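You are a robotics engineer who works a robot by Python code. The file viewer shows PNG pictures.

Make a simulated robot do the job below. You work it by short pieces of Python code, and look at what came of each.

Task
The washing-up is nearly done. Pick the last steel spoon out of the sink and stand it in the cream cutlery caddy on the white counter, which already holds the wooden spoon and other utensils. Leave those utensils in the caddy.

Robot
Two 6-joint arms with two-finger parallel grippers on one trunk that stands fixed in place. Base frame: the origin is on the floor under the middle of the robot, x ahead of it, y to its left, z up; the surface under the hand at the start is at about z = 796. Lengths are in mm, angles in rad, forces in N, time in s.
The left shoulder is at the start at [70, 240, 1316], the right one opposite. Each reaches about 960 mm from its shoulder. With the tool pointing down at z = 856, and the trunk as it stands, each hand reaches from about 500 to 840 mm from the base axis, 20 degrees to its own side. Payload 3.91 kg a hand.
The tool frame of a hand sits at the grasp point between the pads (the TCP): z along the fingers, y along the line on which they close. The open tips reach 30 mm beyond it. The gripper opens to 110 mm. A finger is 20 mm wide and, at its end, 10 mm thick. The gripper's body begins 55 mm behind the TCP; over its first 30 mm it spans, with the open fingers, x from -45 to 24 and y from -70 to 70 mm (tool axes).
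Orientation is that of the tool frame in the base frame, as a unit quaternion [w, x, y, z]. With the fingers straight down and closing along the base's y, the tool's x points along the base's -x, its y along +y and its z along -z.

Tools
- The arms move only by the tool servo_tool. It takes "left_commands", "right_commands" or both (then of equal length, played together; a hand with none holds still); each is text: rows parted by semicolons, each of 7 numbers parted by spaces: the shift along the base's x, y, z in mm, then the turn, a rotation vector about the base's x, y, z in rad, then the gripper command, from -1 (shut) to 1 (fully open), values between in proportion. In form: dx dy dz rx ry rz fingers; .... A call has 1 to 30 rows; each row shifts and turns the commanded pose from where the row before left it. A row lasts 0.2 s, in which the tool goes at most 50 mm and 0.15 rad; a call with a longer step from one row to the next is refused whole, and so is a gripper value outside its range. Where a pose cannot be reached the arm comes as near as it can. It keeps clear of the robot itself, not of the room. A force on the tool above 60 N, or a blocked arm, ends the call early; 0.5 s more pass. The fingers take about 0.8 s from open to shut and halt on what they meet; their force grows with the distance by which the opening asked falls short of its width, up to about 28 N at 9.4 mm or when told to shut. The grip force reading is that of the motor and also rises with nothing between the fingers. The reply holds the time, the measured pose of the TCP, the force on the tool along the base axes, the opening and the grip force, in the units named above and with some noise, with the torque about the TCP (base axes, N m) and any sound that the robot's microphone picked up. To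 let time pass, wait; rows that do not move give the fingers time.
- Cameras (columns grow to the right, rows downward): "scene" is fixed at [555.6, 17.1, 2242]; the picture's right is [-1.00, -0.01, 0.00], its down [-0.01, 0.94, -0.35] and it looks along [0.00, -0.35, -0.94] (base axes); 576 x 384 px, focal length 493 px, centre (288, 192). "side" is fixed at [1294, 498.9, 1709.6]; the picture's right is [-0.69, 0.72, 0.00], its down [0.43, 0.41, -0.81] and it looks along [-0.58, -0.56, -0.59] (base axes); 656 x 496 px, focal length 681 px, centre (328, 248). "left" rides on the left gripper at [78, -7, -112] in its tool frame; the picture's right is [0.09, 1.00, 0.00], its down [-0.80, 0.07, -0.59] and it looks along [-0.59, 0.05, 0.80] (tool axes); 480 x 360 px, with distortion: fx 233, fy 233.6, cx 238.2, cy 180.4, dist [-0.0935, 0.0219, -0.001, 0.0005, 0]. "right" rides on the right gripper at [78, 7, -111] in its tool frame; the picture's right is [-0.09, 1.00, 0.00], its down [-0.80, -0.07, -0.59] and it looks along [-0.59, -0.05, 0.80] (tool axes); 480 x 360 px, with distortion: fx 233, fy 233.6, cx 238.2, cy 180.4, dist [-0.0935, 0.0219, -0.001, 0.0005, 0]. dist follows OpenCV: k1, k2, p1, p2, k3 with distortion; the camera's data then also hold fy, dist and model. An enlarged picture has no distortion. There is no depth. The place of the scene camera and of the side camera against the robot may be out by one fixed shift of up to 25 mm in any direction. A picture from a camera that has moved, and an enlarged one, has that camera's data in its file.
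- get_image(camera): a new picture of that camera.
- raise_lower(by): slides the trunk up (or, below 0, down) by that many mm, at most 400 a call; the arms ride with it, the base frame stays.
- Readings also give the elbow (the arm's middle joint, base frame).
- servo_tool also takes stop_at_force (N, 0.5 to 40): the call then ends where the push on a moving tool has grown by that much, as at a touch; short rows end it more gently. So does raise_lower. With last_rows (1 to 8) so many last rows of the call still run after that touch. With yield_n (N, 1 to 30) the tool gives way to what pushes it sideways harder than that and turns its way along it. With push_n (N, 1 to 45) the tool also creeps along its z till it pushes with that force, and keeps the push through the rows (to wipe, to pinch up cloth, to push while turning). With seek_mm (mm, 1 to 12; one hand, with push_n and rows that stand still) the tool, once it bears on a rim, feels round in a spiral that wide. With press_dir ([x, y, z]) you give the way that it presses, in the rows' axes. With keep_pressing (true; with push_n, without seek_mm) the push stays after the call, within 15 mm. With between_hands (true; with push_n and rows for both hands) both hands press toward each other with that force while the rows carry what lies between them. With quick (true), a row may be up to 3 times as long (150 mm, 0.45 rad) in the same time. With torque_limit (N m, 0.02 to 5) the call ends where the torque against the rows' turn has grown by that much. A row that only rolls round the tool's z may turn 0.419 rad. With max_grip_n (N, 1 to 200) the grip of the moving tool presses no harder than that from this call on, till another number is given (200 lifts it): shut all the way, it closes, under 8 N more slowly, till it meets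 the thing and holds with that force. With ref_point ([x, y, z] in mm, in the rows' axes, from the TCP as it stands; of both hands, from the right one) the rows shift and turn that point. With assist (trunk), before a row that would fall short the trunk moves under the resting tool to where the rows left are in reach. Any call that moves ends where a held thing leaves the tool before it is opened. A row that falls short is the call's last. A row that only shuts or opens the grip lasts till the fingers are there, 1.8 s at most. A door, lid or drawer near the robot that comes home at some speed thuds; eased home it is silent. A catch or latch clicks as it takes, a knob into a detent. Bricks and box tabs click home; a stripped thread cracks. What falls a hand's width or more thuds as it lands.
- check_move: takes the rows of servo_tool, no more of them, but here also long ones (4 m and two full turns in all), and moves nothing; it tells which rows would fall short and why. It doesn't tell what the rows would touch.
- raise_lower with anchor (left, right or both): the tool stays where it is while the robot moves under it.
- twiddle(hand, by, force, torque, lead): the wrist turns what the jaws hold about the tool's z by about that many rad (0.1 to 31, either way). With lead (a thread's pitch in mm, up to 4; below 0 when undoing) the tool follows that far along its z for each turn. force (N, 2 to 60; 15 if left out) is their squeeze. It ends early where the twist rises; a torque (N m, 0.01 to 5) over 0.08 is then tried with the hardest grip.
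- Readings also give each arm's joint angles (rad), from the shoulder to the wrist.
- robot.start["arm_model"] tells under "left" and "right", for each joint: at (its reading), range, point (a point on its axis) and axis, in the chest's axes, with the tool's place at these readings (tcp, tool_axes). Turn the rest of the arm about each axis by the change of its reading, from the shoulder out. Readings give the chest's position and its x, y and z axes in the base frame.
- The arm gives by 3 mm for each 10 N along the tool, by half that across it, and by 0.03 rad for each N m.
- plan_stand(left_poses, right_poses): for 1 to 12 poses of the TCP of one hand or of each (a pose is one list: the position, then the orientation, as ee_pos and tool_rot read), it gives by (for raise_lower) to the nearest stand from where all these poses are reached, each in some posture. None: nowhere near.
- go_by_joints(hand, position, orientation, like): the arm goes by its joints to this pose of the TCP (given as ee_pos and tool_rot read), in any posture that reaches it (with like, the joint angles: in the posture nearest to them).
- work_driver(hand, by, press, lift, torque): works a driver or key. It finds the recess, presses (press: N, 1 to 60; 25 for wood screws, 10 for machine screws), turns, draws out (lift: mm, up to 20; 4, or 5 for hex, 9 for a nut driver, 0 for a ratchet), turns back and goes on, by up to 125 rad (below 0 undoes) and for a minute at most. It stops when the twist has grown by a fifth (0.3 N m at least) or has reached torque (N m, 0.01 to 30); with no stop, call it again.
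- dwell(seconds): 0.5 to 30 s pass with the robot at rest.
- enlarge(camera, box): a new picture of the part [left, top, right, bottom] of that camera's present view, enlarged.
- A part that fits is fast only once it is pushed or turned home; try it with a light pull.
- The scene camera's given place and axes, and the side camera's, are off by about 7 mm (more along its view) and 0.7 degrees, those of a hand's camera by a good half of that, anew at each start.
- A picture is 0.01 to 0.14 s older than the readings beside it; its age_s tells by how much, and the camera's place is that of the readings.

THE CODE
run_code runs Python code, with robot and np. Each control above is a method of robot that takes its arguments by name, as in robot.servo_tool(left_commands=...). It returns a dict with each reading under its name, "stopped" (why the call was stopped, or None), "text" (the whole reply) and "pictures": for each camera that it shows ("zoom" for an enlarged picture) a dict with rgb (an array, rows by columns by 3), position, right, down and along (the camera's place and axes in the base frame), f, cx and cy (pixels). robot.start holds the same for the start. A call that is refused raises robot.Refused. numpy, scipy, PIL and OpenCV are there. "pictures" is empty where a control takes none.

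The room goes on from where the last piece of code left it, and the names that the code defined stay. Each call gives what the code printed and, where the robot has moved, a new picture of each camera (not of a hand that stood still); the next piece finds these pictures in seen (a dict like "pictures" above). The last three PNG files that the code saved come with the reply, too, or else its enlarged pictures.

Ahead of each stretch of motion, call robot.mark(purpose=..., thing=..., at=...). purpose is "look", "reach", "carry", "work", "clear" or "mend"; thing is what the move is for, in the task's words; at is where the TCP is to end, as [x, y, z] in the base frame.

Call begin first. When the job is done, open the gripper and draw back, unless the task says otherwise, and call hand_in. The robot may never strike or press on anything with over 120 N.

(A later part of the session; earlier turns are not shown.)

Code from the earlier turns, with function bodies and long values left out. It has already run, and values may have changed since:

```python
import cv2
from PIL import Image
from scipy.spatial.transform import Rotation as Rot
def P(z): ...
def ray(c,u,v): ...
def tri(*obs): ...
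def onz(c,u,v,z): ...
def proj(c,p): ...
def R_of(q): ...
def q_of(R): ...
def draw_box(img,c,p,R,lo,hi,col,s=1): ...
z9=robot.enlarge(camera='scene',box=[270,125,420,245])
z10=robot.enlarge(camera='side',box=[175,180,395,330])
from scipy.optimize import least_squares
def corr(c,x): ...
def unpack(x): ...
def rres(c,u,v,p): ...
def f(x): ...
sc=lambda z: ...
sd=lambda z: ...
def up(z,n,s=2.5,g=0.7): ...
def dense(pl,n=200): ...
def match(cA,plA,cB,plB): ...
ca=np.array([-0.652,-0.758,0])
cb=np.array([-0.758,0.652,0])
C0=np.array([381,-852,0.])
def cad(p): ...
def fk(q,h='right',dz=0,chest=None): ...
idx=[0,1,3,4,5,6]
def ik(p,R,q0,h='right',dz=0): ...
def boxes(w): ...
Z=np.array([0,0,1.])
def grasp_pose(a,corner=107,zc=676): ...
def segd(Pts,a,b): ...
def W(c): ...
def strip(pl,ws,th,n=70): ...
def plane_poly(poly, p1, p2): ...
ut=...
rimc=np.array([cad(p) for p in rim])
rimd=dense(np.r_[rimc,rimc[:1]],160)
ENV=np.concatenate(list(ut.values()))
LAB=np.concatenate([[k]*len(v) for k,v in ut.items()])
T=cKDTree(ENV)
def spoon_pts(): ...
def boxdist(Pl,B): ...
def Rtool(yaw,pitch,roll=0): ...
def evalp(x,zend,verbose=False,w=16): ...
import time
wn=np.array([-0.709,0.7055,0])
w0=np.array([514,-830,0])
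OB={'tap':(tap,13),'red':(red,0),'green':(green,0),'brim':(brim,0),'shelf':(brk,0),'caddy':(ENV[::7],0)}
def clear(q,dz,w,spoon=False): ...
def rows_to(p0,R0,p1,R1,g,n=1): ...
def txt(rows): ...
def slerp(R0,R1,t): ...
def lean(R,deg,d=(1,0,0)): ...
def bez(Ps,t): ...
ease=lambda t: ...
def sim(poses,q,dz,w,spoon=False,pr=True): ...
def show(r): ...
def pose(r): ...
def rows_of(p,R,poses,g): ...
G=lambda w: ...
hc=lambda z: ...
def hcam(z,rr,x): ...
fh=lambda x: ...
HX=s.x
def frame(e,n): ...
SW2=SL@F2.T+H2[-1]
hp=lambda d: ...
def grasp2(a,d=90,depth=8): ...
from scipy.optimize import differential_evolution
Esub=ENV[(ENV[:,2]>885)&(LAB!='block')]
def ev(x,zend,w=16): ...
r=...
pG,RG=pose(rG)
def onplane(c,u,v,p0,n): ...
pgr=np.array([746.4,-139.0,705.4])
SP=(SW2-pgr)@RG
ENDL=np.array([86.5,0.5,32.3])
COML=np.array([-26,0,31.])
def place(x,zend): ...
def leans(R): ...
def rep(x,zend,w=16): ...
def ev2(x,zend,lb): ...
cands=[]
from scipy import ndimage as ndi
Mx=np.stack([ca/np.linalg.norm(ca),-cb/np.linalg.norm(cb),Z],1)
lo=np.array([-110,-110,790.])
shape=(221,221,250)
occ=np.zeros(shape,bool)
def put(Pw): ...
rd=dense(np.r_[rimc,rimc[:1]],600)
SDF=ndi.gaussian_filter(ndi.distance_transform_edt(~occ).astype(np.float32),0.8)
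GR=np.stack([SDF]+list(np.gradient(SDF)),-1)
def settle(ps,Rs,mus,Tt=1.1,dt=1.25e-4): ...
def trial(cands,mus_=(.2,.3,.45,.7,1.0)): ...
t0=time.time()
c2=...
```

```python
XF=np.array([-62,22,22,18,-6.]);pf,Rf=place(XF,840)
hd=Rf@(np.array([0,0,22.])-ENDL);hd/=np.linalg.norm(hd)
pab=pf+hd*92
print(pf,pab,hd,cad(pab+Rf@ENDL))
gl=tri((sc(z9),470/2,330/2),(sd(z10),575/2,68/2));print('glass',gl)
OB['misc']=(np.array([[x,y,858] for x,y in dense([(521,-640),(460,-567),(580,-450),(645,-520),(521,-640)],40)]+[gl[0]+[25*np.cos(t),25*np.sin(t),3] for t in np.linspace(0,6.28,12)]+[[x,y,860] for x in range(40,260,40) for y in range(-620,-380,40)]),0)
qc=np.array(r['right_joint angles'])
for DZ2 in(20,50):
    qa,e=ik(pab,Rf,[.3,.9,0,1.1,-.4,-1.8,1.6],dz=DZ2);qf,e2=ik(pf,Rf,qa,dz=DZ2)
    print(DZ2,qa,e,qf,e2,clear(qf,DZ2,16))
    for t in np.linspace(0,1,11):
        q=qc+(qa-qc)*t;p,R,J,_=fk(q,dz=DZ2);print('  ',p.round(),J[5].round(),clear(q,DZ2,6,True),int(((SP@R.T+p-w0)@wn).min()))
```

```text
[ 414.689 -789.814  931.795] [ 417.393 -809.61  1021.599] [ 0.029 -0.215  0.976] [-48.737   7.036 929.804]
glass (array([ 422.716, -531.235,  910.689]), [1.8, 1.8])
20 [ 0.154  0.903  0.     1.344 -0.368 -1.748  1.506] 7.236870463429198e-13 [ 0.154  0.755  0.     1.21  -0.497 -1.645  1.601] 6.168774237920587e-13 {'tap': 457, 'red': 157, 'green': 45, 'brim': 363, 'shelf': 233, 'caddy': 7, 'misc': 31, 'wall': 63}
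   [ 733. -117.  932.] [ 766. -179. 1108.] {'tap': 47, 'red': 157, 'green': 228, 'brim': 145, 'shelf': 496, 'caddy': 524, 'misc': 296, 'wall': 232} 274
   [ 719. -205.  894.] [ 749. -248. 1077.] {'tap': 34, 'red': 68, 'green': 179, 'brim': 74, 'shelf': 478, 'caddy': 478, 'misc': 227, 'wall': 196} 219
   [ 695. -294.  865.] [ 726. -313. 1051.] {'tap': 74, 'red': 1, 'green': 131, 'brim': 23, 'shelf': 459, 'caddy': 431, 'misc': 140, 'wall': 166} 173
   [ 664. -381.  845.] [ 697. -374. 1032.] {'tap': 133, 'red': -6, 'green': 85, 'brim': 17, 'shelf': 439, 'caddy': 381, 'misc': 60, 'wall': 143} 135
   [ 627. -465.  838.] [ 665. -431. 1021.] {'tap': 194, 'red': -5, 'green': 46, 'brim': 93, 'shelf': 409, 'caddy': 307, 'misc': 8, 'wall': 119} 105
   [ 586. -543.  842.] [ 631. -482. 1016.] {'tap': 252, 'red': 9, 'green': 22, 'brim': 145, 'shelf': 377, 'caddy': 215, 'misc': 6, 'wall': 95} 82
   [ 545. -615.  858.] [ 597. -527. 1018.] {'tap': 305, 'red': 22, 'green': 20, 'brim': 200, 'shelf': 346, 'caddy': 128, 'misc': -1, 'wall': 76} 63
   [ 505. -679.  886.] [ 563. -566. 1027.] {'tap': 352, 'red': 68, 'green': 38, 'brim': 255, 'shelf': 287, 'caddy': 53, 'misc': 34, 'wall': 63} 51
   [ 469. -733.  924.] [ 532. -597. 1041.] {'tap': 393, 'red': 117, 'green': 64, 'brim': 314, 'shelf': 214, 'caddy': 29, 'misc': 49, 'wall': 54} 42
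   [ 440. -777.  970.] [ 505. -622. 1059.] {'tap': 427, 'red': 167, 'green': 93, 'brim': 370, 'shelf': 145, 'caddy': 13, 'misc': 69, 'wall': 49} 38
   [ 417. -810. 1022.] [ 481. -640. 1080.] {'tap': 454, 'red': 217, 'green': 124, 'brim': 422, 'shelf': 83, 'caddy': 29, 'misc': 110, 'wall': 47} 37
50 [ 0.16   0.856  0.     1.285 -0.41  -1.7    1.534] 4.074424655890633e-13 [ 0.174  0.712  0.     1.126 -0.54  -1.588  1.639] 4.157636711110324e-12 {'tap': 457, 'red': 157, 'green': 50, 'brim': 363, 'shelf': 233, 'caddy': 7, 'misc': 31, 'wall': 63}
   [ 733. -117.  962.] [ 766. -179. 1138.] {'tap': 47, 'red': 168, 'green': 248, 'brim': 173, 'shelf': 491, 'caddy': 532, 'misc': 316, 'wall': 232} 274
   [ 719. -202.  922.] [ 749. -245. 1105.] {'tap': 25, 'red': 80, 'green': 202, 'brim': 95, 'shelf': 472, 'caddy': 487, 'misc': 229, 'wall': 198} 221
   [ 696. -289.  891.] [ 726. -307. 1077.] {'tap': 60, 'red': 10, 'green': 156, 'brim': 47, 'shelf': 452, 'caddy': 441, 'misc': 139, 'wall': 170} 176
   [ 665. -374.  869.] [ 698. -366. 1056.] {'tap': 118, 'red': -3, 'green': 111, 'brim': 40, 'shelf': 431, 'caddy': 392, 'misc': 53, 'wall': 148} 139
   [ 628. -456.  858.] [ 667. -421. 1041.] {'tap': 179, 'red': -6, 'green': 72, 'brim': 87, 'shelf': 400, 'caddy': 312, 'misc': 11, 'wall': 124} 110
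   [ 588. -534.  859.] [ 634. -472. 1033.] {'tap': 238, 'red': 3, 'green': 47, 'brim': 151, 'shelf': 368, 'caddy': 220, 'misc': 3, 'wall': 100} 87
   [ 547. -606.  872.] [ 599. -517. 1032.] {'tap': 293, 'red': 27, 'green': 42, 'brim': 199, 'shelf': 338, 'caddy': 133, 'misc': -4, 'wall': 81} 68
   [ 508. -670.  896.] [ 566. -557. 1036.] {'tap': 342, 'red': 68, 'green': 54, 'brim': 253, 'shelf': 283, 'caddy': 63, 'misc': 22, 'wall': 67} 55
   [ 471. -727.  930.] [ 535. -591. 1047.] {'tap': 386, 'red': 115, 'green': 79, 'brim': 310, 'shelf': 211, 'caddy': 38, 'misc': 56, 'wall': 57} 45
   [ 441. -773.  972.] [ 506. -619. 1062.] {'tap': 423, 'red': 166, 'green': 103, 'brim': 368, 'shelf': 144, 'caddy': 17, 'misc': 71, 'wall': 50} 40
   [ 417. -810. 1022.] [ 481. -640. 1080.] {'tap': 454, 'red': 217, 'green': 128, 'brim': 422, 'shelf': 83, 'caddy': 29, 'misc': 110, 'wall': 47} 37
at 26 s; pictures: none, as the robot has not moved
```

```python
def wrist_ik(wp,q,dz):
    def f(x):
        qq=q.copy();qq[[0,1,3]]=x;return fk(qq,dz=dz)[2][5]-wp
    qq=q.copy();qq[[0,1,3]]=least_squares(f,q[[0,1,3]]).x;return qq
def carry_path(p,R,qc,dz,n=22,pr=True):
    qs,_=ik(p,R,qc,dz=dz);qa,e=ik(pab,Rf,[.3,.9,0,1.1,-.4,-1.8,1.6],dz=dz)
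    wa,wb=fk(qs,dz=dz)[2][5],fk(qa,dz=dz)[2][5];out=[];mn=1e9
    for t in np.linspace(0,1,n+1)[1:]:
        s=ease(t);q=qs+(qa-qs)*s;q[5]+=0.45*np.sin(np.pi*s)*(1-0.5*s)
        q=wrist_ik(bez([wa,[690,-200,1160],[580,-520,1150],wb],s),q,dz)
        p_,R_,J,_=fk(q,dz=dz);out.append((p_,R_));c=clear(q,dz,6,True);mn=min(mn,min(c.values()))
        if pr: print(p_.round(),q[idx].round(2),c,int(((SP@R_.T+p_-w0)@wn).min()),cad(p_+R_@ENDL).round())
    return out,mn
p,R=pose(r)
ps,mn=carry_path(p+[0,0,216],R,qc,60);rows=rows_of(p+[0,0,216],R,ps,-1);print(mn)
```

```text
[ 739. -120.  967.] [ 0.9  -0.08  0.74  0.29 -1.75  1.21] {'tap': 47, 'red': 172, 'green': 252, 'brim': 177, 'shelf': 490, 'caddy': 533, 'misc': 321, 'wall': 232} 266 [-824.  291.  967.]
[ 745. -125.  966.] [ 0.88 -0.08  0.79  0.27 -1.71  1.21] {'tap': 48, 'red': 173, 'green': 245, 'brim': 172, 'shelf': 491, 'caddy': 529, 'misc': 315, 'wall': 235} 254 [-827.  282.  962.]
[ 753. -135.  966.] [ 0.84 -0.07  0.86  0.25 -1.66  1.23] {'tap': 50, 'red': 173, 'green': 235, 'brim': 164, 'shelf': 491, 'caddy': 523, 'misc': 307, 'wall': 237} 239 [-828.  268.  957.]
[ 760. -149.  967.] [ 0.81 -0.06  0.93  0.22 -1.61  1.24] {'tap': 53, 'red': 170, 'green': 224, 'brim': 155, 'shelf': 490, 'caddy': 515, 'misc': 297, 'wall': 237} 221 [-825.  250.  953.]
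[ 766. -170.  969.] [ 0.77 -0.04  1.    0.19 -1.56  1.26] {'tap': 51, 'red': 165, 'green': 210, 'brim': 149, 'shelf': 488, 'caddy': 504, 'misc': 280, 'wall': 237} 199 [-818.  228.  950.]
[ 770. -198.  971.] [ 0.73 -0.02  1.08  0.15 -1.51  1.27] {'tap': 49, 'red': 158, 'green': 194, 'brim': 146, 'shelf': 485, 'caddy': 491, 'misc': 261, 'wall': 223} 174 [-803.  203.  947.]
[ 770. -233.  975.] [ 0.69  0.02  1.15  0.11 -1.46  1.29] {'tap': 39, 'red': 147, 'green': 176, 'brim': 147, 'shelf': 479, 'caddy': 474, 'misc': 239, 'wall': 203} 148 [-781.  174.  944.]
[ 766. -275.  979.] [ 0.65  0.07  1.22  0.07 -1.43  1.31] {'tap': 48, 'red': 136, 'green': 157, 'brim': 151, 'shelf': 470, 'caddy': 453, 'misc': 216, 'wall': 183} 121 [-749.  143.  941.]
[ 756. -324.  982.] [ 0.61  0.12  1.28  0.03 -1.4   1.33] {'tap': 68, 'red': 127, 'green': 136, 'brim': 156, 'shelf': 455, 'caddy': 427, 'misc': 191, 'wall': 161} 95 [-708.  111.  938.]
[ 741. -377.  985.] [ 0.57  0.19  1.33 -0.02 -1.39  1.35] {'tap': 97, 'red': 110, 'green': 115, 'brim': 143, 'shelf': 430, 'caddy': 397, 'misc': 164, 'wall': 140} 71 [-658.   81.  933.]
[ 719. -433.  987.] [ 0.53  0.27  1.37 -0.06 -1.39  1.37] {'tap': 139, 'red': 86, 'green': 97, 'brim': 133, 'shelf': 401, 'caddy': 364, 'misc': 139, 'wall': 119} 49 [-599.   52.  928.]
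[ 693. -491.  988.] [ 0.48  0.35  1.4  -0.1  -1.41  1.39] {'tap': 181, 'red': 71, 'green': 85, 'brim': 153, 'shelf': 372, 'caddy': 330, 'misc': 111, 'wall': 100} 32 [-535.   28.  922.]
[ 661. -547.  990.] [ 0.44  0.43  1.41 -0.15 -1.43  1.41] {'tap': 220, 'red': 76, 'green': 78, 'brim': 198, 'shelf': 344, 'caddy': 281, 'misc': 71, 'wall': 83} 20 [-466.    8.  917.]
[ 627. -600.  993.] [ 0.4   0.51  1.41 -0.19 -1.46  1.43] {'tap': 265, 'red': 102, 'green': 80, 'brim': 250, 'shelf': 314, 'caddy': 225, 'misc': 60, 'wall': 69} 12 [-396.   -6.  914.]
[ 591. -649.  996.] [ 0.36  0.59  1.4  -0.23 -1.5   1.45] {'tap': 304, 'red': 117, 'green': 87, 'brim': 275, 'shelf': 256, 'caddy': 173, 'misc': 65, 'wall': 58} 8 [-328.  -14.  913.]
[ 556. -690. 1000.] [ 0.32  0.65  1.38 -0.27 -1.53  1.47] {'tap': 336, 'red': 135, 'green': 99, 'brim': 303, 'shelf': 204, 'caddy': 133, 'misc': 71, 'wall': 51} 8 [-265.  -17.  913.]
[ 522. -725. 1005.] [ 0.28  0.71  1.36 -0.3  -1.57  1.49] {'tap': 365, 'red': 151, 'green': 111, 'brim': 328, 'shelf': 161, 'caddy': 101, 'misc': 86, 'wall': 46} 11 [-208.  -16.  915.]
[ 492. -753. 1010.] [ 0.25  0.75  1.34 -0.34 -1.6   1.5 ] {'tap': 391, 'red': 167, 'green': 117, 'brim': 353, 'shelf': 128, 'caddy': 75, 'misc': 103, 'wall': 44} 16 [-160.  -13.  919.]
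[ 466. -775. 1014.] [ 0.22  0.78  1.31 -0.36 -1.63  1.52] {'tap': 413, 'red': 183, 'green': 123, 'brim': 376, 'shelf': 106, 'caddy': 40, 'misc': 101, 'wall': 43} 22 [-120.   -8.  922.]
[ 445. -791. 1017.] [ 0.2   0.81  1.29 -0.39 -1.65  1.53] {'tap': 431, 'red': 197, 'green': 128, 'brim': 396, 'shelf': 92, 'caddy': 17, 'misc': 102, 'wall': 44} 28 [-88.  -2. 925.]
[ 429. -802. 1020.] [ 0.18  0.83  1.28 -0.41 -1.67  1.54] {'tap': 444, 'red': 209, 'green': 130, 'brim': 411, 'shelf': 85, 'caddy': 18, 'misc': 106, 'wall': 45} 33 [-65.   3. 928.]
[ 417. -810. 1022.] [ 0.16  0.84  1.26 -0.42 -1.68  1.54] {'tap': 454, 'red': 217, 'green': 128, 'brim': 422, 'shelf': 83, 'caddy': 29, 'misc': 110, 'wall': 47} 37 [-49.   7. 930.]
max step 64.5 0.139
17
at 26 s; pictures: none, as the robot has not moved
```

```python
pab=pf+hd*100
def carry_path(p,R,qc,dz,n=27,pr=True):
    qs,_=ik(p,R,qc,dz=dz);qa,e=ik(pab,Rf,[.3,.9,0,1.1,-.4,-1.8,1.6],dz=dz)
    wa,wb=fk(qs,dz=dz)[2][5],fk(qa,dz=dz)[2][5];out=[];mn=1e9
    def at(s):
        q=qs+(qa-qs)*s;q[5]+=0.2*np.sin(np.pi*s)*(1-0.7*s)
        return wrist_ik(bez([wa,[650,-190,1170],[510,-490,1190],wb],s),q,dz)
    ss=np.linspace(0,1,41);pp=np.array([fk(at(s),dz=dz)[0] for s in ss]);L=np.r_[0,np.cumsum(np.linalg.norm(np.diff(pp,axis=0),axis=1))]
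    for t in np.linspace(0,1,n+1)[1:]:
        q=at(np.interp(ease(t),L/L[-1],ss))
        p_,R_,J,_=fk(q,dz=dz);out.append((p_,R_));c=clear(q,dz,6,True);sw=int(((SP@R_.T+p_-w0)@wn).min());mn=min(mn,min(c.values()),sw)
        if pr: print(p_.round(),q[idx].round(2),list(c.values()),sw,cad(p_+R_@ENDL).round())
    return out,mn
ps,mn=carry_path(p+[0,0,216],R,qc,60);rows=rows_of(p+[0,0,216],R,ps,-1);print(mn,list(OB))
```

```text
[ 737. -128.  968.] [ 0.83 -0.08  0.89  0.26 -1.73  1.22] [57, 168, 234, 175, 494, 525, 308, 243] 256 [-820.  285.  962.]
[ 737. -144.  970.] [ 0.77 -0.07  1.02  0.22 -1.7   1.24] [66, 160, 218, 169, 495, 515, 286, 250] 241 [-812.  272.  958.]
[ 736. -163.  973.] [ 0.72 -0.06  1.12  0.19 -1.68  1.25] [72, 150, 204, 164, 495, 505, 266, 254] 226 [-800.  258.  956.]
[ 732. -186.  976.] [ 0.68 -0.03  1.2   0.15 -1.66  1.27] [75, 137, 190, 159, 493, 495, 248, 254] 211 [-785.  242.  954.]
[ 727. -211.  979.] [ 0.64 -0.01  1.28  0.12 -1.64  1.28] [70, 125, 176, 156, 490, 482, 230, 243] 195 [-765.  226.  952.]
[ 721. -238.  982.] [ 0.6   0.02  1.34  0.1  -1.63  1.3 ] [73, 115, 163, 155, 485, 468, 212, 232] 179 [-743.  208.  950.]
[ 714. -268.  985.] [ 0.57  0.06  1.4   0.07 -1.62  1.31] [83, 104, 149, 156, 480, 452, 194, 220] 164 [-718.  190.  948.]
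[ 705. -300.  988.] [ 0.54  0.1   1.45  0.04 -1.61  1.32] [98, 99, 135, 162, 467, 434, 176, 208] 148 [-689.  172.  946.]
[ 694. -332.  991.] [ 0.51  0.15  1.49  0.01 -1.61  1.34] [114, 91, 121, 156, 450, 415, 160, 195] 134 [-658.  153.  944.]
[ 682. -366.  994.] [ 0.48  0.2   1.53 -0.01 -1.6   1.35] [131, 82, 109, 147, 433, 395, 145, 183] 120 [-625.  135.  942.]
[ 669. -401.  997.] [ 0.46  0.25  1.56 -0.04 -1.6   1.36] [154, 66, 99, 144, 415, 374, 132, 171] 107 [-589.  118.  940.]
[ 655. -436. 1000.] [ 0.43  0.3   1.58 -0.07 -1.61  1.37] [178, 54, 91, 151, 396, 353, 123, 159] 95 [-552.  101.  938.]
[ 639. -470. 1003.] [ 0.4   0.36  1.59 -0.09 -1.61  1.38] [204, 51, 87, 167, 377, 324, 107, 147] 84 [-513.   85.  937.]
[ 623. -505. 1007.] [ 0.37  0.42  1.61 -0.12 -1.61  1.4 ] [231, 54, 83, 191, 359, 291, 86, 136] 75 [-472.   71.  936.]
[ 606. -539. 1011.] [ 0.35  0.47  1.61 -0.14 -1.62  1.41] [251, 67, 84, 222, 339, 261, 76, 125] 67 [-431.   58.  935.]
[ 588. -572. 1015.] [ 0.32  0.53  1.61 -0.17 -1.63  1.42] [275, 88, 88, 256, 305, 232, 82, 115] 59 [-390.   46.  936.]
[ 569. -604. 1019.] [ 0.29  0.58  1.6  -0.19 -1.63  1.43] [299, 114, 95, 283, 268, 204, 79, 106] 52 [-349.   35.  936.]
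[ 551. -634. 1023.] [ 0.27  0.63  1.59 -0.21 -1.64  1.44] [318, 134, 105, 298, 233, 180, 79, 97] 47 [-308.   27.  938.]
[ 532. -663. 1027.] [ 0.24  0.68  1.57 -0.24 -1.65  1.45] [337, 144, 116, 316, 200, 158, 81, 88] 43 [-268.   19.  939.]
[ 514. -690. 1031.] [ 0.22  0.73  1.54 -0.26 -1.66  1.47] [355, 155, 123, 332, 169, 140, 88, 80] 39 [-230.   14.  941.]
[ 496. -715. 1034.] [ 0.2   0.76  1.51 -0.29 -1.66  1.48] [373, 165, 123, 347, 142, 114, 102, 73] 37 [-194.    9.  943.]
[ 479. -738. 1036.] [ 0.18  0.79  1.48 -0.31 -1.67  1.49] [390, 175, 124, 363, 119, 85, 102, 67] 35 [-160.    6.  944.]
[ 463. -758. 1037.] [ 0.17  0.82  1.44 -0.34 -1.68  1.5 ] [406, 186, 125, 379, 100, 59, 104, 61] 34 [-130.    5.  945.]
[ 449. -776. 1036.] [ 0.16  0.83  1.39 -0.36 -1.68  1.51] [421, 197, 128, 394, 86, 39, 104, 55] 34 [-103.    4.  944.]
[ 436. -791. 1035.] [ 0.16  0.85  1.35 -0.38 -1.69  1.52] [435, 208, 131, 407, 77, 31, 107, 51] 34 [-80.   4. 942.]
[ 426. -803. 1032.] [ 0.16  0.85  1.31 -0.4  -1.69  1.53] [446, 217, 131, 418, 75, 30, 111, 48] 35 [-61.   5. 940.]
[ 418. -811. 1029.] [ 0.16  0.85  1.27 -0.41 -1.69  1.54] [455, 223, 132, 427, 75, 34, 115, 45] 35 [-48.   6. 938.]
max step 38.4 0.152
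30 ['tap', 'red', 'green', 'brim', 'shelf', 'caddy', 'misc']
at 26 s; pictures: none, as the robot has not moved
```

```python
robot.mark(purpose='carry',thing='steel spoon, to the cream cutlery caddy',at=[float(v) for v in pf])
r=robot.raise_lower(by=216);show(r)
p,R=pose(r);dz=r['chest position'][2]-1315.6
ease=lambda t: 0.25*t+0.75*(3*t*t-2*t**3)
ps,mn=carry_path(p,R,np.array(r['right_joint angles']),dz,n=28,pr=False);rows=rows_of(p,R,ps,-1);print(mn)
c=robot.check_move(right_commands=txt(rows));print(c['text'])
if r['stopped'] is None and r['right_opening']>4 and mn>22 and 'fall short' not in c['text']:
    r=robot.servo_tool(right_commands=txt(rows));show(r)
rH=r
```

```text
stopped None
clock 29.3
right_ee_pos [735.8, -115.5, 966.4]
right_tool_rot [-0.166, 0.507, 0.84, 0.097]
right_wrist_force [0.7, 0.6, -0.1]
right_ft_torque [0.02, 0.03, 0.01]
right_opening 6.4
right_grip_force 28.0
right_joint angles [0.908, -0.087, 0.0, 0.735, 0.304, -1.792, 1.206]
right_elbow [405.0, -205.3, 1139.8]
chest position [5.6, 0.0, 1374.1]
left_ee_pos [725.0, 240.2, 1058.8]
max step 38.5 0.126
30
every row is in reach
stopped None
clock 36.0
right_ee_pos [414.1, -813.7, 1030.1]
right_tool_rot [0.311, 0.637, 0.498, -0.5]
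right_wrist_force [0.2, 0.2, -0.3]
right_ft_torque [0.02, 0.0, -0.01]
right_opening 6.4
right_grip_force 28.1
right_joint angles [0.136, 0.874, 0.0, 1.304, -0.387, -1.696, 1.548]
right_elbow [125.2, -550.2, 1118.5]
chest position [5.2, -2.1, 1374.6]
left_ee_pos [724.8, 237.7, 1062.0]
at 36 s; pictures: scene, right, left, side
```

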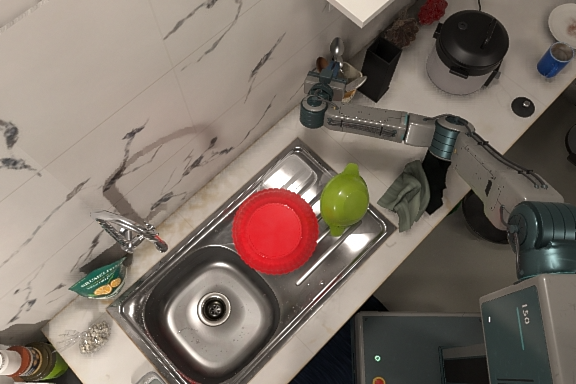

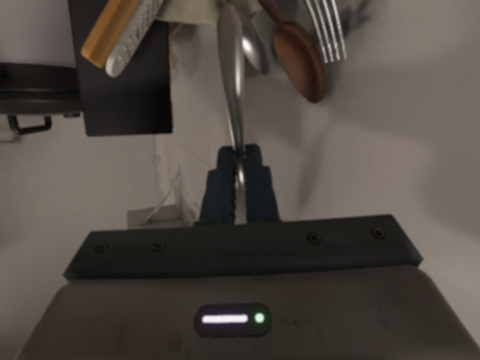

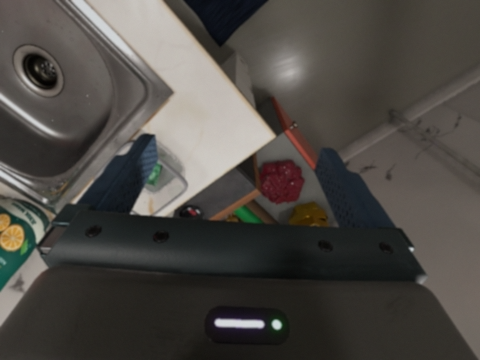

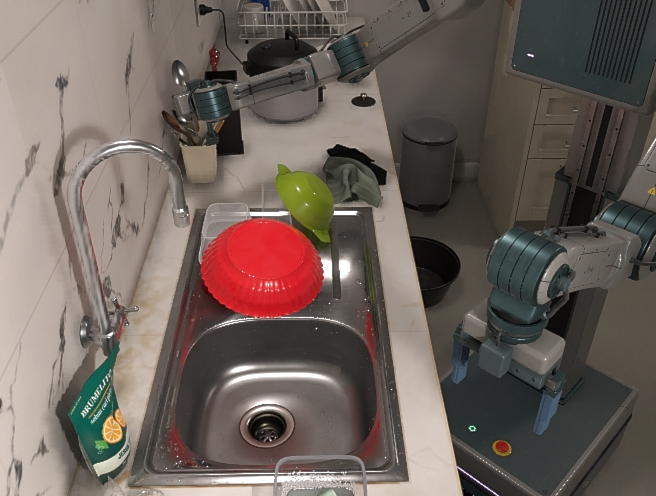

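```python
def views(r,bs=(150,55,270,165),bt=(292,32,382,108),bh=(40,0,400,270),env=True):
    p,R=pose(r)
    zs=robot.enlarge(camera='side',box=list(bs));zt=robot.enlarge(camera='scene',box=list(bt));zh=robot.enlarge(camera='right',box=list(bh))
    for nm,z,c,s in(('a',zs,sd(zs),2),('b',zt,sc(zt),2.4),('c',zh,hcam(zh,r,HX),2.6)):
        img=up(z,None,s,.7)
        for h in SP.reshape(-1,5,3)[::2,[0,4]].reshape(-1,3)@R.T+p: cv2.circle(img,tuple(int(x) for x in proj(c,h)*s),2,(255,0,0),-1)
        if nm!='c':
            B=boxes(r['right_opening'])
            for lo_,hi_ in (B[0],B[3],((-23,-56,-100),(23,56,-55))): draw_box(img,c,p,R,lo_,hi_,(255,255,0),s)
        else:
            for k in('wood','steel','fork','slot','spat'):
                for h in ut[k][::5]: cv2.circle(img,tuple(int(x) for x in np.clip(proj(c,h)*s,-9e3,9e3)),1,(0,255,0),-1)
        for h in W(rimd[::2]): cv2.circle(img,tuple(int(x) for x in np.clip(proj(c,h)*s,-9e3,9e3)),2,(0,128,255),-1)
        Image.fromarray(img).save(f'ov_{nm}.png')
    return zs,zt,zh
zHs,zHt,zHh=views(r)
p,R=pose(r);print(cad(p+R@ENDL),np.degrees(Rot.from_matrix(Rf@R.T).as_rotvec()))
```

```text
[-43.482   6.547 938.282] [ 0.08   0.143 -0.493]
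at 36 s; pictures: ov_a.png, ov_b.png, ov_c.png
```

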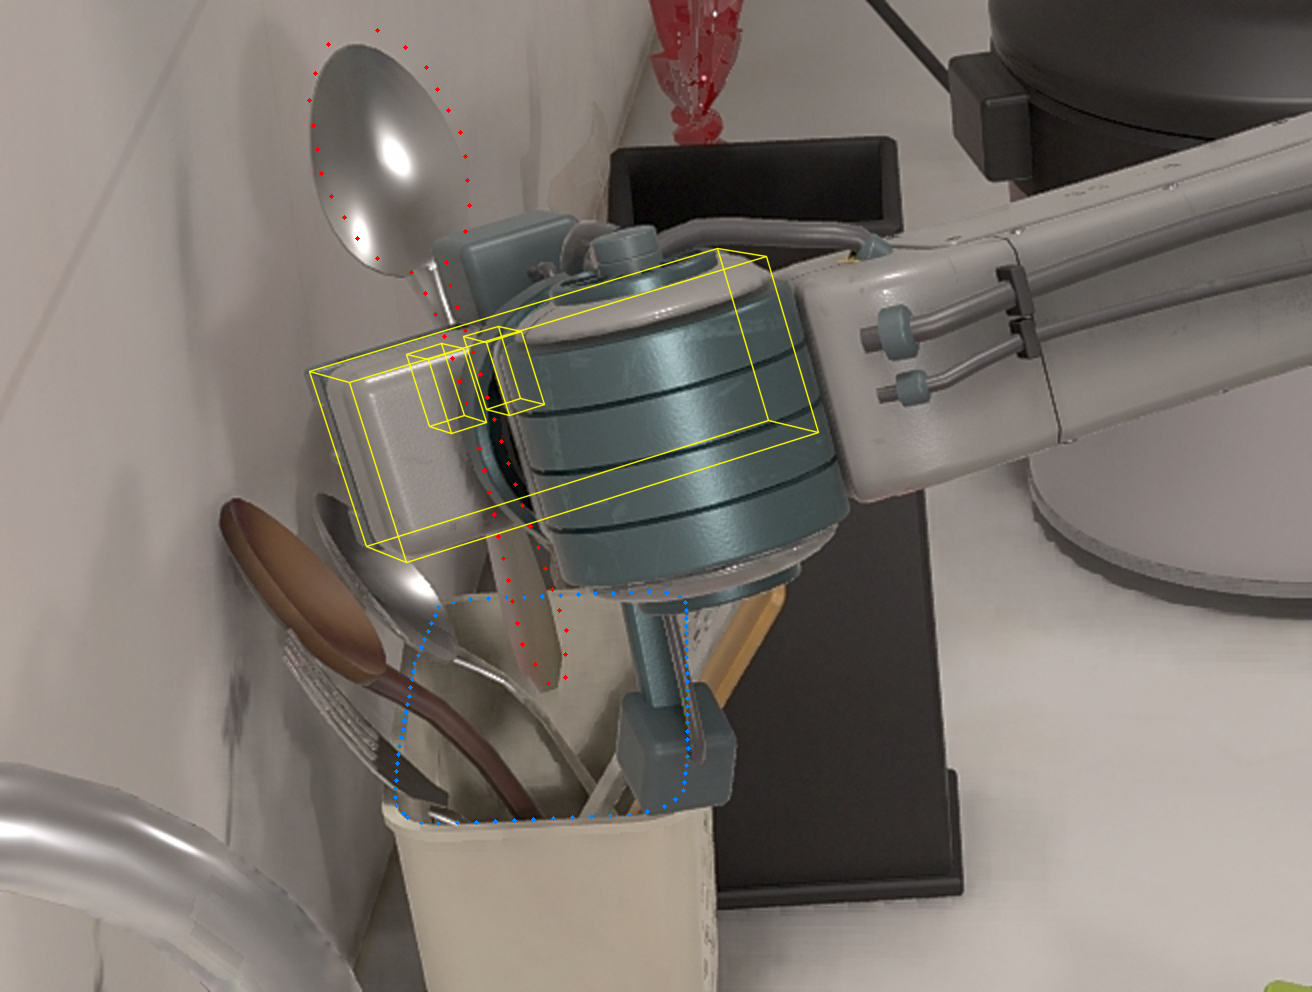

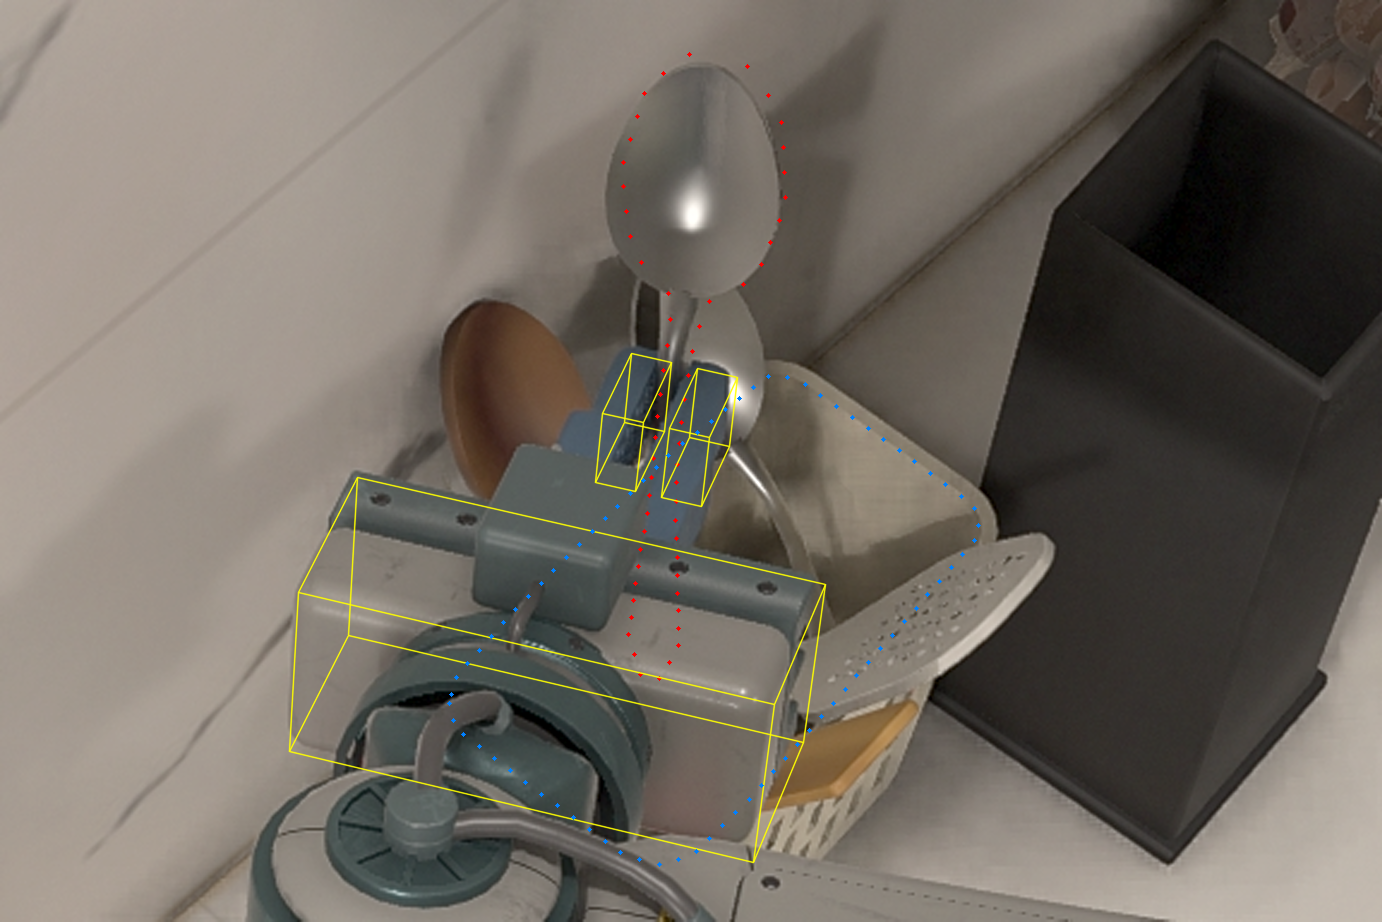

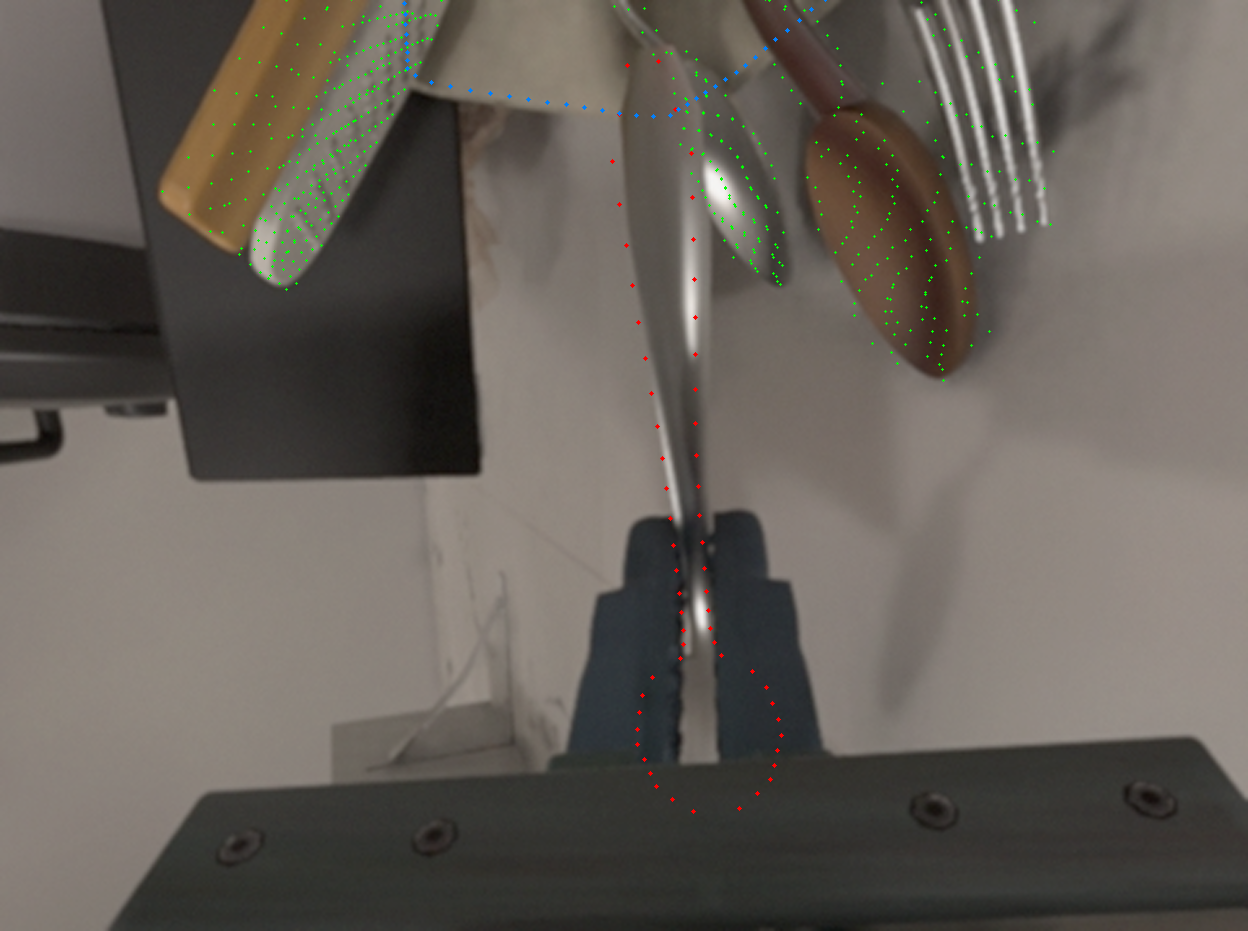

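```python
SP=SP+[1.5,1.5,0];ENDL=ENDL+[1.5,1.2,0];COML=COML+[1.5,1.5,0]
pf,Rf=place(XF,839);print(rep(XF,839))
p,R=pose(r)
pe=pf+hd*10
ps=[(bez([p,pf+hd*65-ca*2,pe],ease(t)),slerp(R,Rf,ease(t))) for t in np.linspace(0,1,11)[1:]]
mn=1e9
for p_,R_ in ps:
    dg=boxdist((ENV-p_)@R_,boxes(6.4));ds,ii=T.query(SP@R_.T+p_);mn=min(mn,dg.min(),ds.min())
    print(cad(p_+R_@ENDL).round(),dg.min().round(1),LAB[dg.argmin()],ds.min().round(1),LAB[ii[ds.argmin()]])
rows=rows_of(p,R,ps,-1);c=robot.check_move(right_commands=txt(rows));print(c['text'])
if mn>4 and 'fall short' not in c['text']:
    r=robot.servo_tool(right_commands=txt(rows),stop_at_force=4);show(r)
    p,R=pose(r);print(cad(p+R@ENDL),p-pe,np.degrees(Rot.from_matrix(Rf@R.T).as_rotvec()))
    zz=views(r,bs=(150,90,270,200),bt=(286,48,386,128))
```

```text
[-62.  22.  22.  18.  -6.] z839 hand 7.1 caddy spoon 5.2 fork lean [ 14. -12.] tip [-41.   6. 923.]
[-45.   6. 934.] 60.4 wood 32.2 spat
[-47.   7. 928.] 57.9 wood 28.2 spat
[-49.   9. 919.] 54.5 wood 22.8 spat
[-51.  10. 909.] 50.3 wood 17.0 spat
[-54.  12. 898.] 44.5 spat 12.0 spat
[-56.  14. 885.] 36.7 spat 9.1 spat
[-57.  16. 873.] 28.9 spat 8.9 spat
[-59.  18. 862.] 22.1 spat 8.7 fork
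[-60.  20. 854.] 17.1 spat 6.6 fork
[-61.  20. 849.] 14.5 spat 5.7 fork
max step 12.7 0.001
every row is in reach
stopped None
clock 40.2
right_ee_pos [416.3, -791.4, 943.0]
right_tool_rot [0.31, 0.638, 0.496, -0.501]
right_wrist_force [-0.1, -0.2, -0.1]
right_ft_torque [0.0, 0.0, 0.0]
right_opening 6.4
right_grip_force 28.2
right_joint angles [0.162, 0.721, 0.0, 1.15, -0.532, -1.599, 1.639]
right_elbow [138.6, -511.0, 1075.7]
chest position [5.3, -1.8, 1374.6]
left_ee_pos [724.8, 237.8, 1062.0]
[-62.599  18.595 849.642] [2.454 0.67  0.9  ] [ 0.144  0.141 -0.197]
at 40 s; pictures: scene, right, side, ov_a.png, ov_b.png, ov_c.png
```

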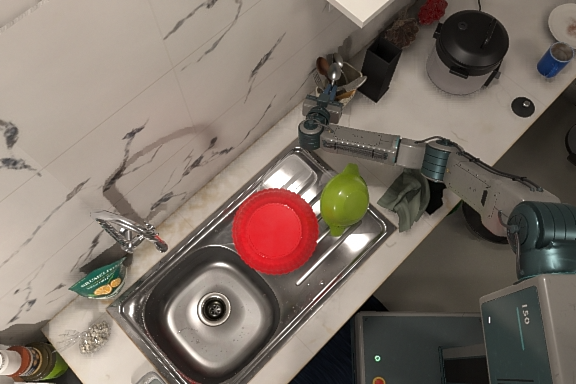

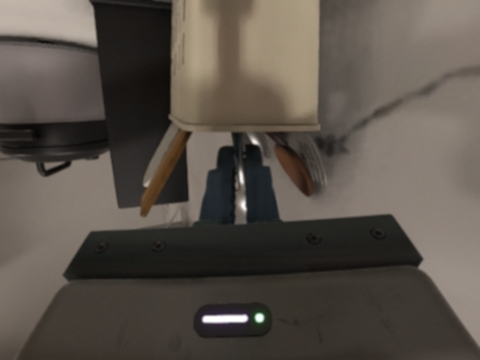

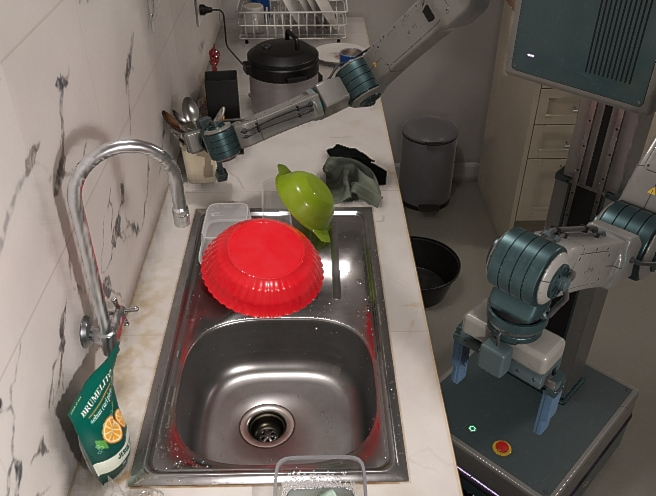

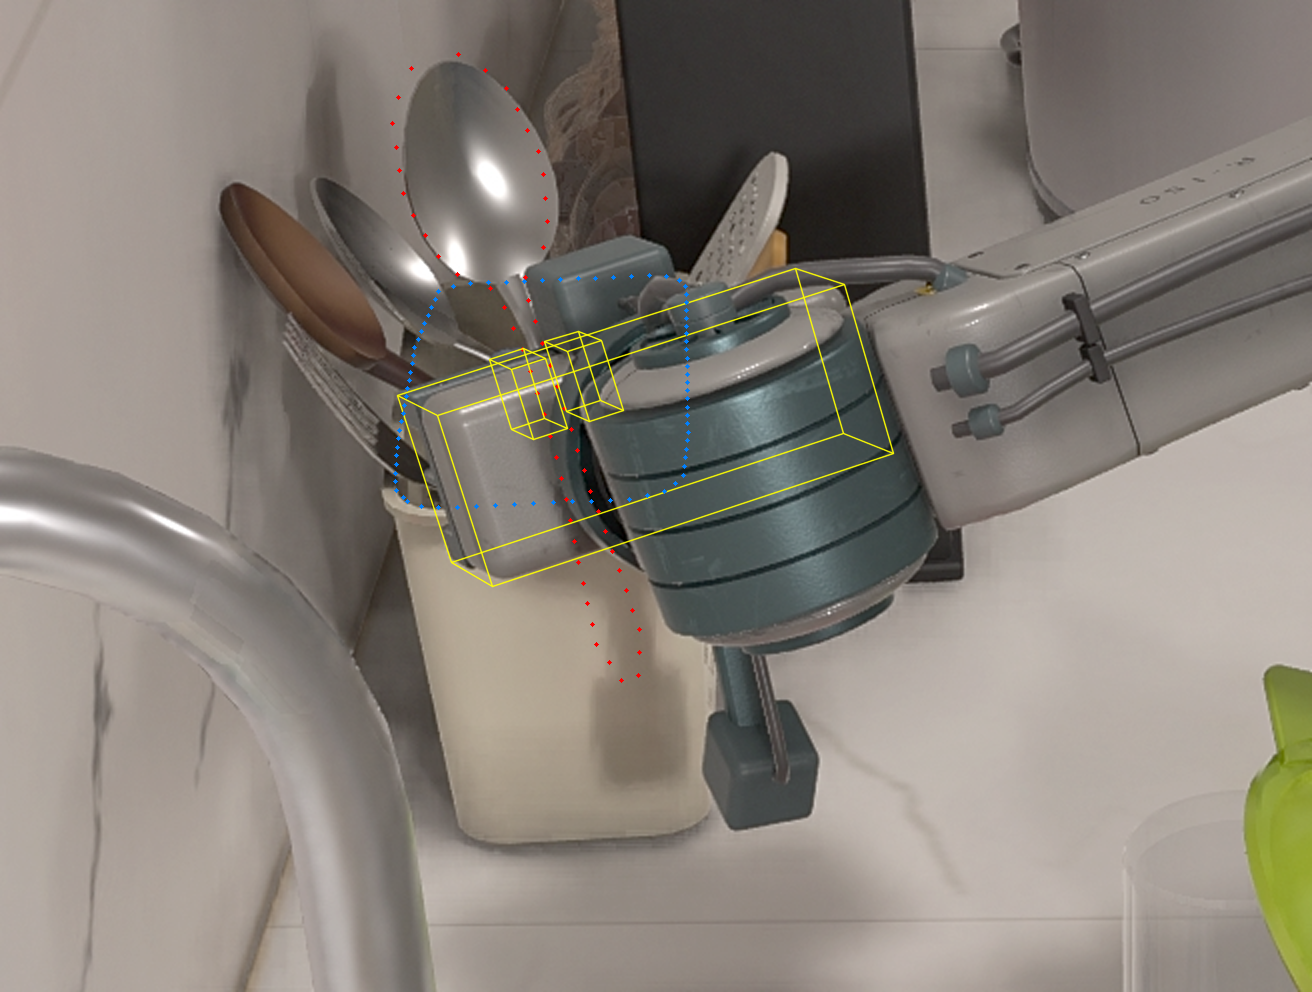

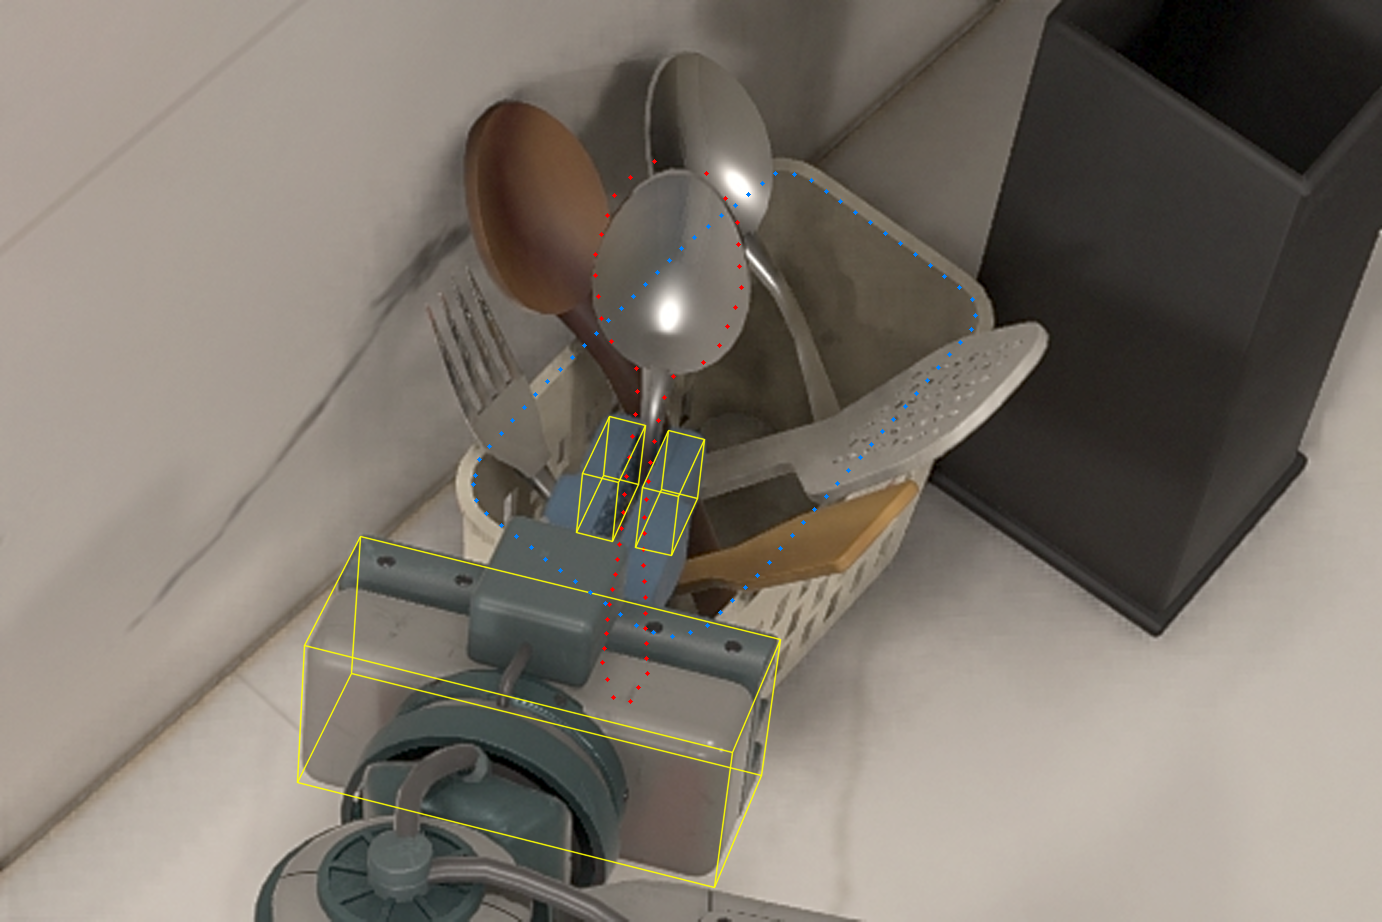

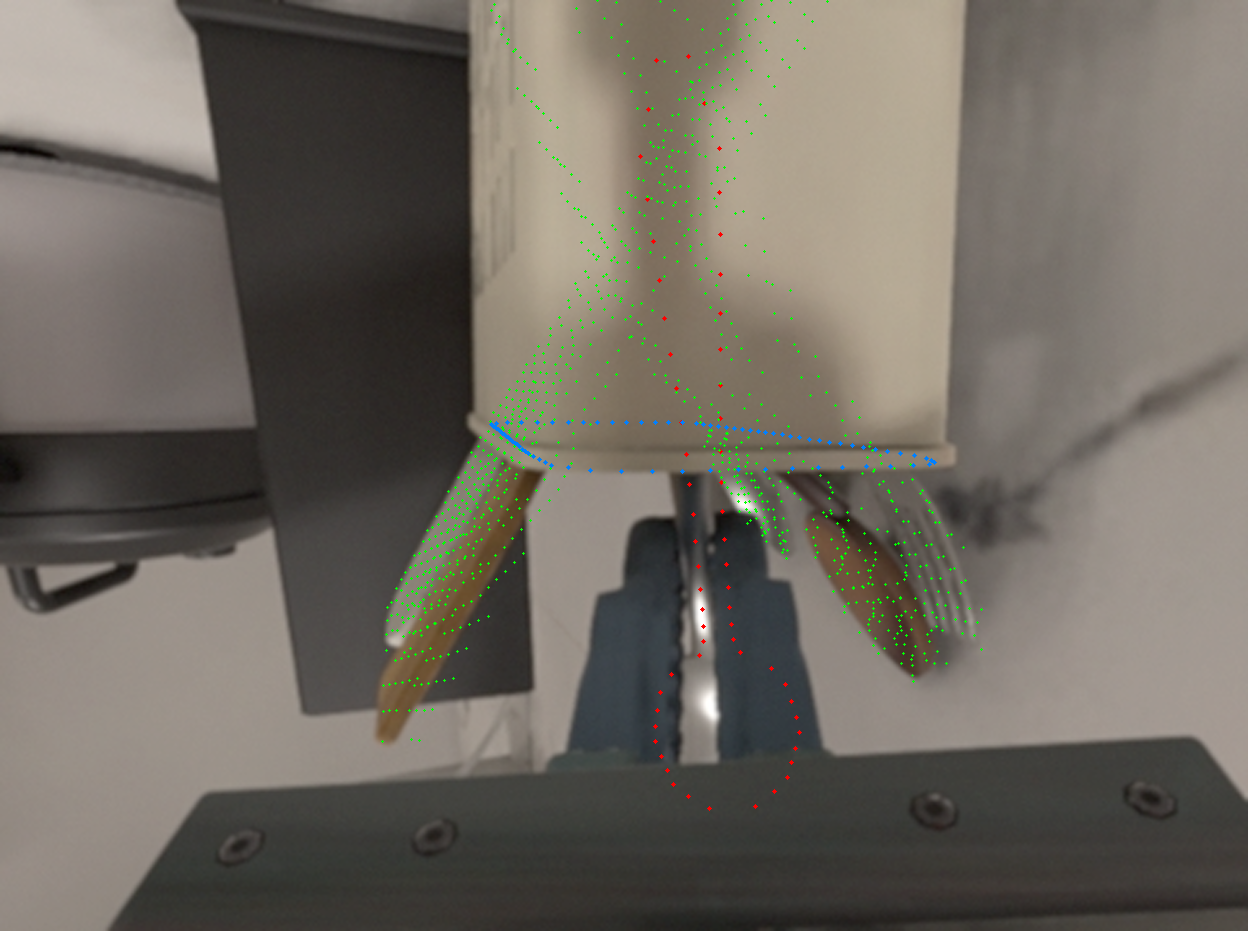

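```python
SP[:,1]-=np.interp(SP[:,0],[-95,88],[2.0,0.3]);COML[1]=0
XF2=np.array([-63,21.5,22,18,-6.]);print(rep(XF2,836.5))
pf,Rf=place(XF2,836.5)
p,R=pose(r)
ps=[(p+(pf-p)*t,R) for t in(.4,.8,1)]
robot.mark(purpose='carry',thing='steel spoon, into the cream cutlery caddy',at=[float(v) for v in pf])
r=robot.servo_tool(right_commands=txt(rows_of(p,R,ps,-1)),stop_at_force=4);show(r)
p,R=pose(r);print(cad(p+R@ENDL))
if r['stopped'] is None and r['right_opening']>4:
    robot.mark(purpose='clear',thing='steel spoon, standing in the caddy',at=[float(v) for v in p])
    r=robot.servo_tool(right_commands=txt([[0,0,0,0,0,0,G(17)]]*2));show(r);print([l for l in r['text'].splitlines() if 'sound' in l or 'hear' in l])
zs=robot.enlarge(camera='side',box=[150,90,270,200]);zt=robot.enlarge(camera='scene',box=[286,48,386,128]);zh=robot.enlarge(camera='right',box=[100,80,380,290])
up(zs,'ov_a',1.6);up(zt,'ov_b',2.2);up(zh,'ov_c',2);
```

```text
[-63.  22.  22.  18.  -6.] z836.5 hand 4.7 caddy spoon 5.4 caddy lean [ 14. -11.] tip [-42.   6. 921.]
max step 5.4 0.0
stopped None
clock 41.4
right_ee_pos [414.5, -789.1, 928.4]
right_tool_rot [0.309, 0.638, 0.496, -0.501]
right_wrist_force [-0.3, -0.3, 0.3]
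right_ft_torque [0.03, 0.02, -0.02]
right_opening 6.4
right_grip_force 27.8
right_joint angles [0.169, 0.702, 0.0, 1.114, -0.55, -1.574, 1.658]
right_elbow [144.1, -505.4, 1068.9]
chest position [5.3, -1.8, 1374.6]
left_ee_pos [724.8, 237.8, 1062.0]
[-63.205  21.613 835.049]
stopped None
clock 42.4
right_ee_pos [414.6, -789.1, 928.2]
right_tool_rot [0.308, 0.638, 0.497, -0.501]
right_wrist_force [0.5, -0.6, -0.4]
right_ft_torque [-0.03, 0.01, 0.0]
right_opening 17.1
right_grip_force 0.1
right_joint angles [0.171, 0.7, 0.0, 1.112, -0.55, -1.574, 1.656]
right_elbow [144.1, -505.4, 1068.9]
chest position [5.2, -1.7, 1374.6]
left_ee_pos [724.7, 237.8, 1062.0]
[]
at 42 s; pictures: scene, right, side, ov_a.png, ov_b.png, ov_c.png
```

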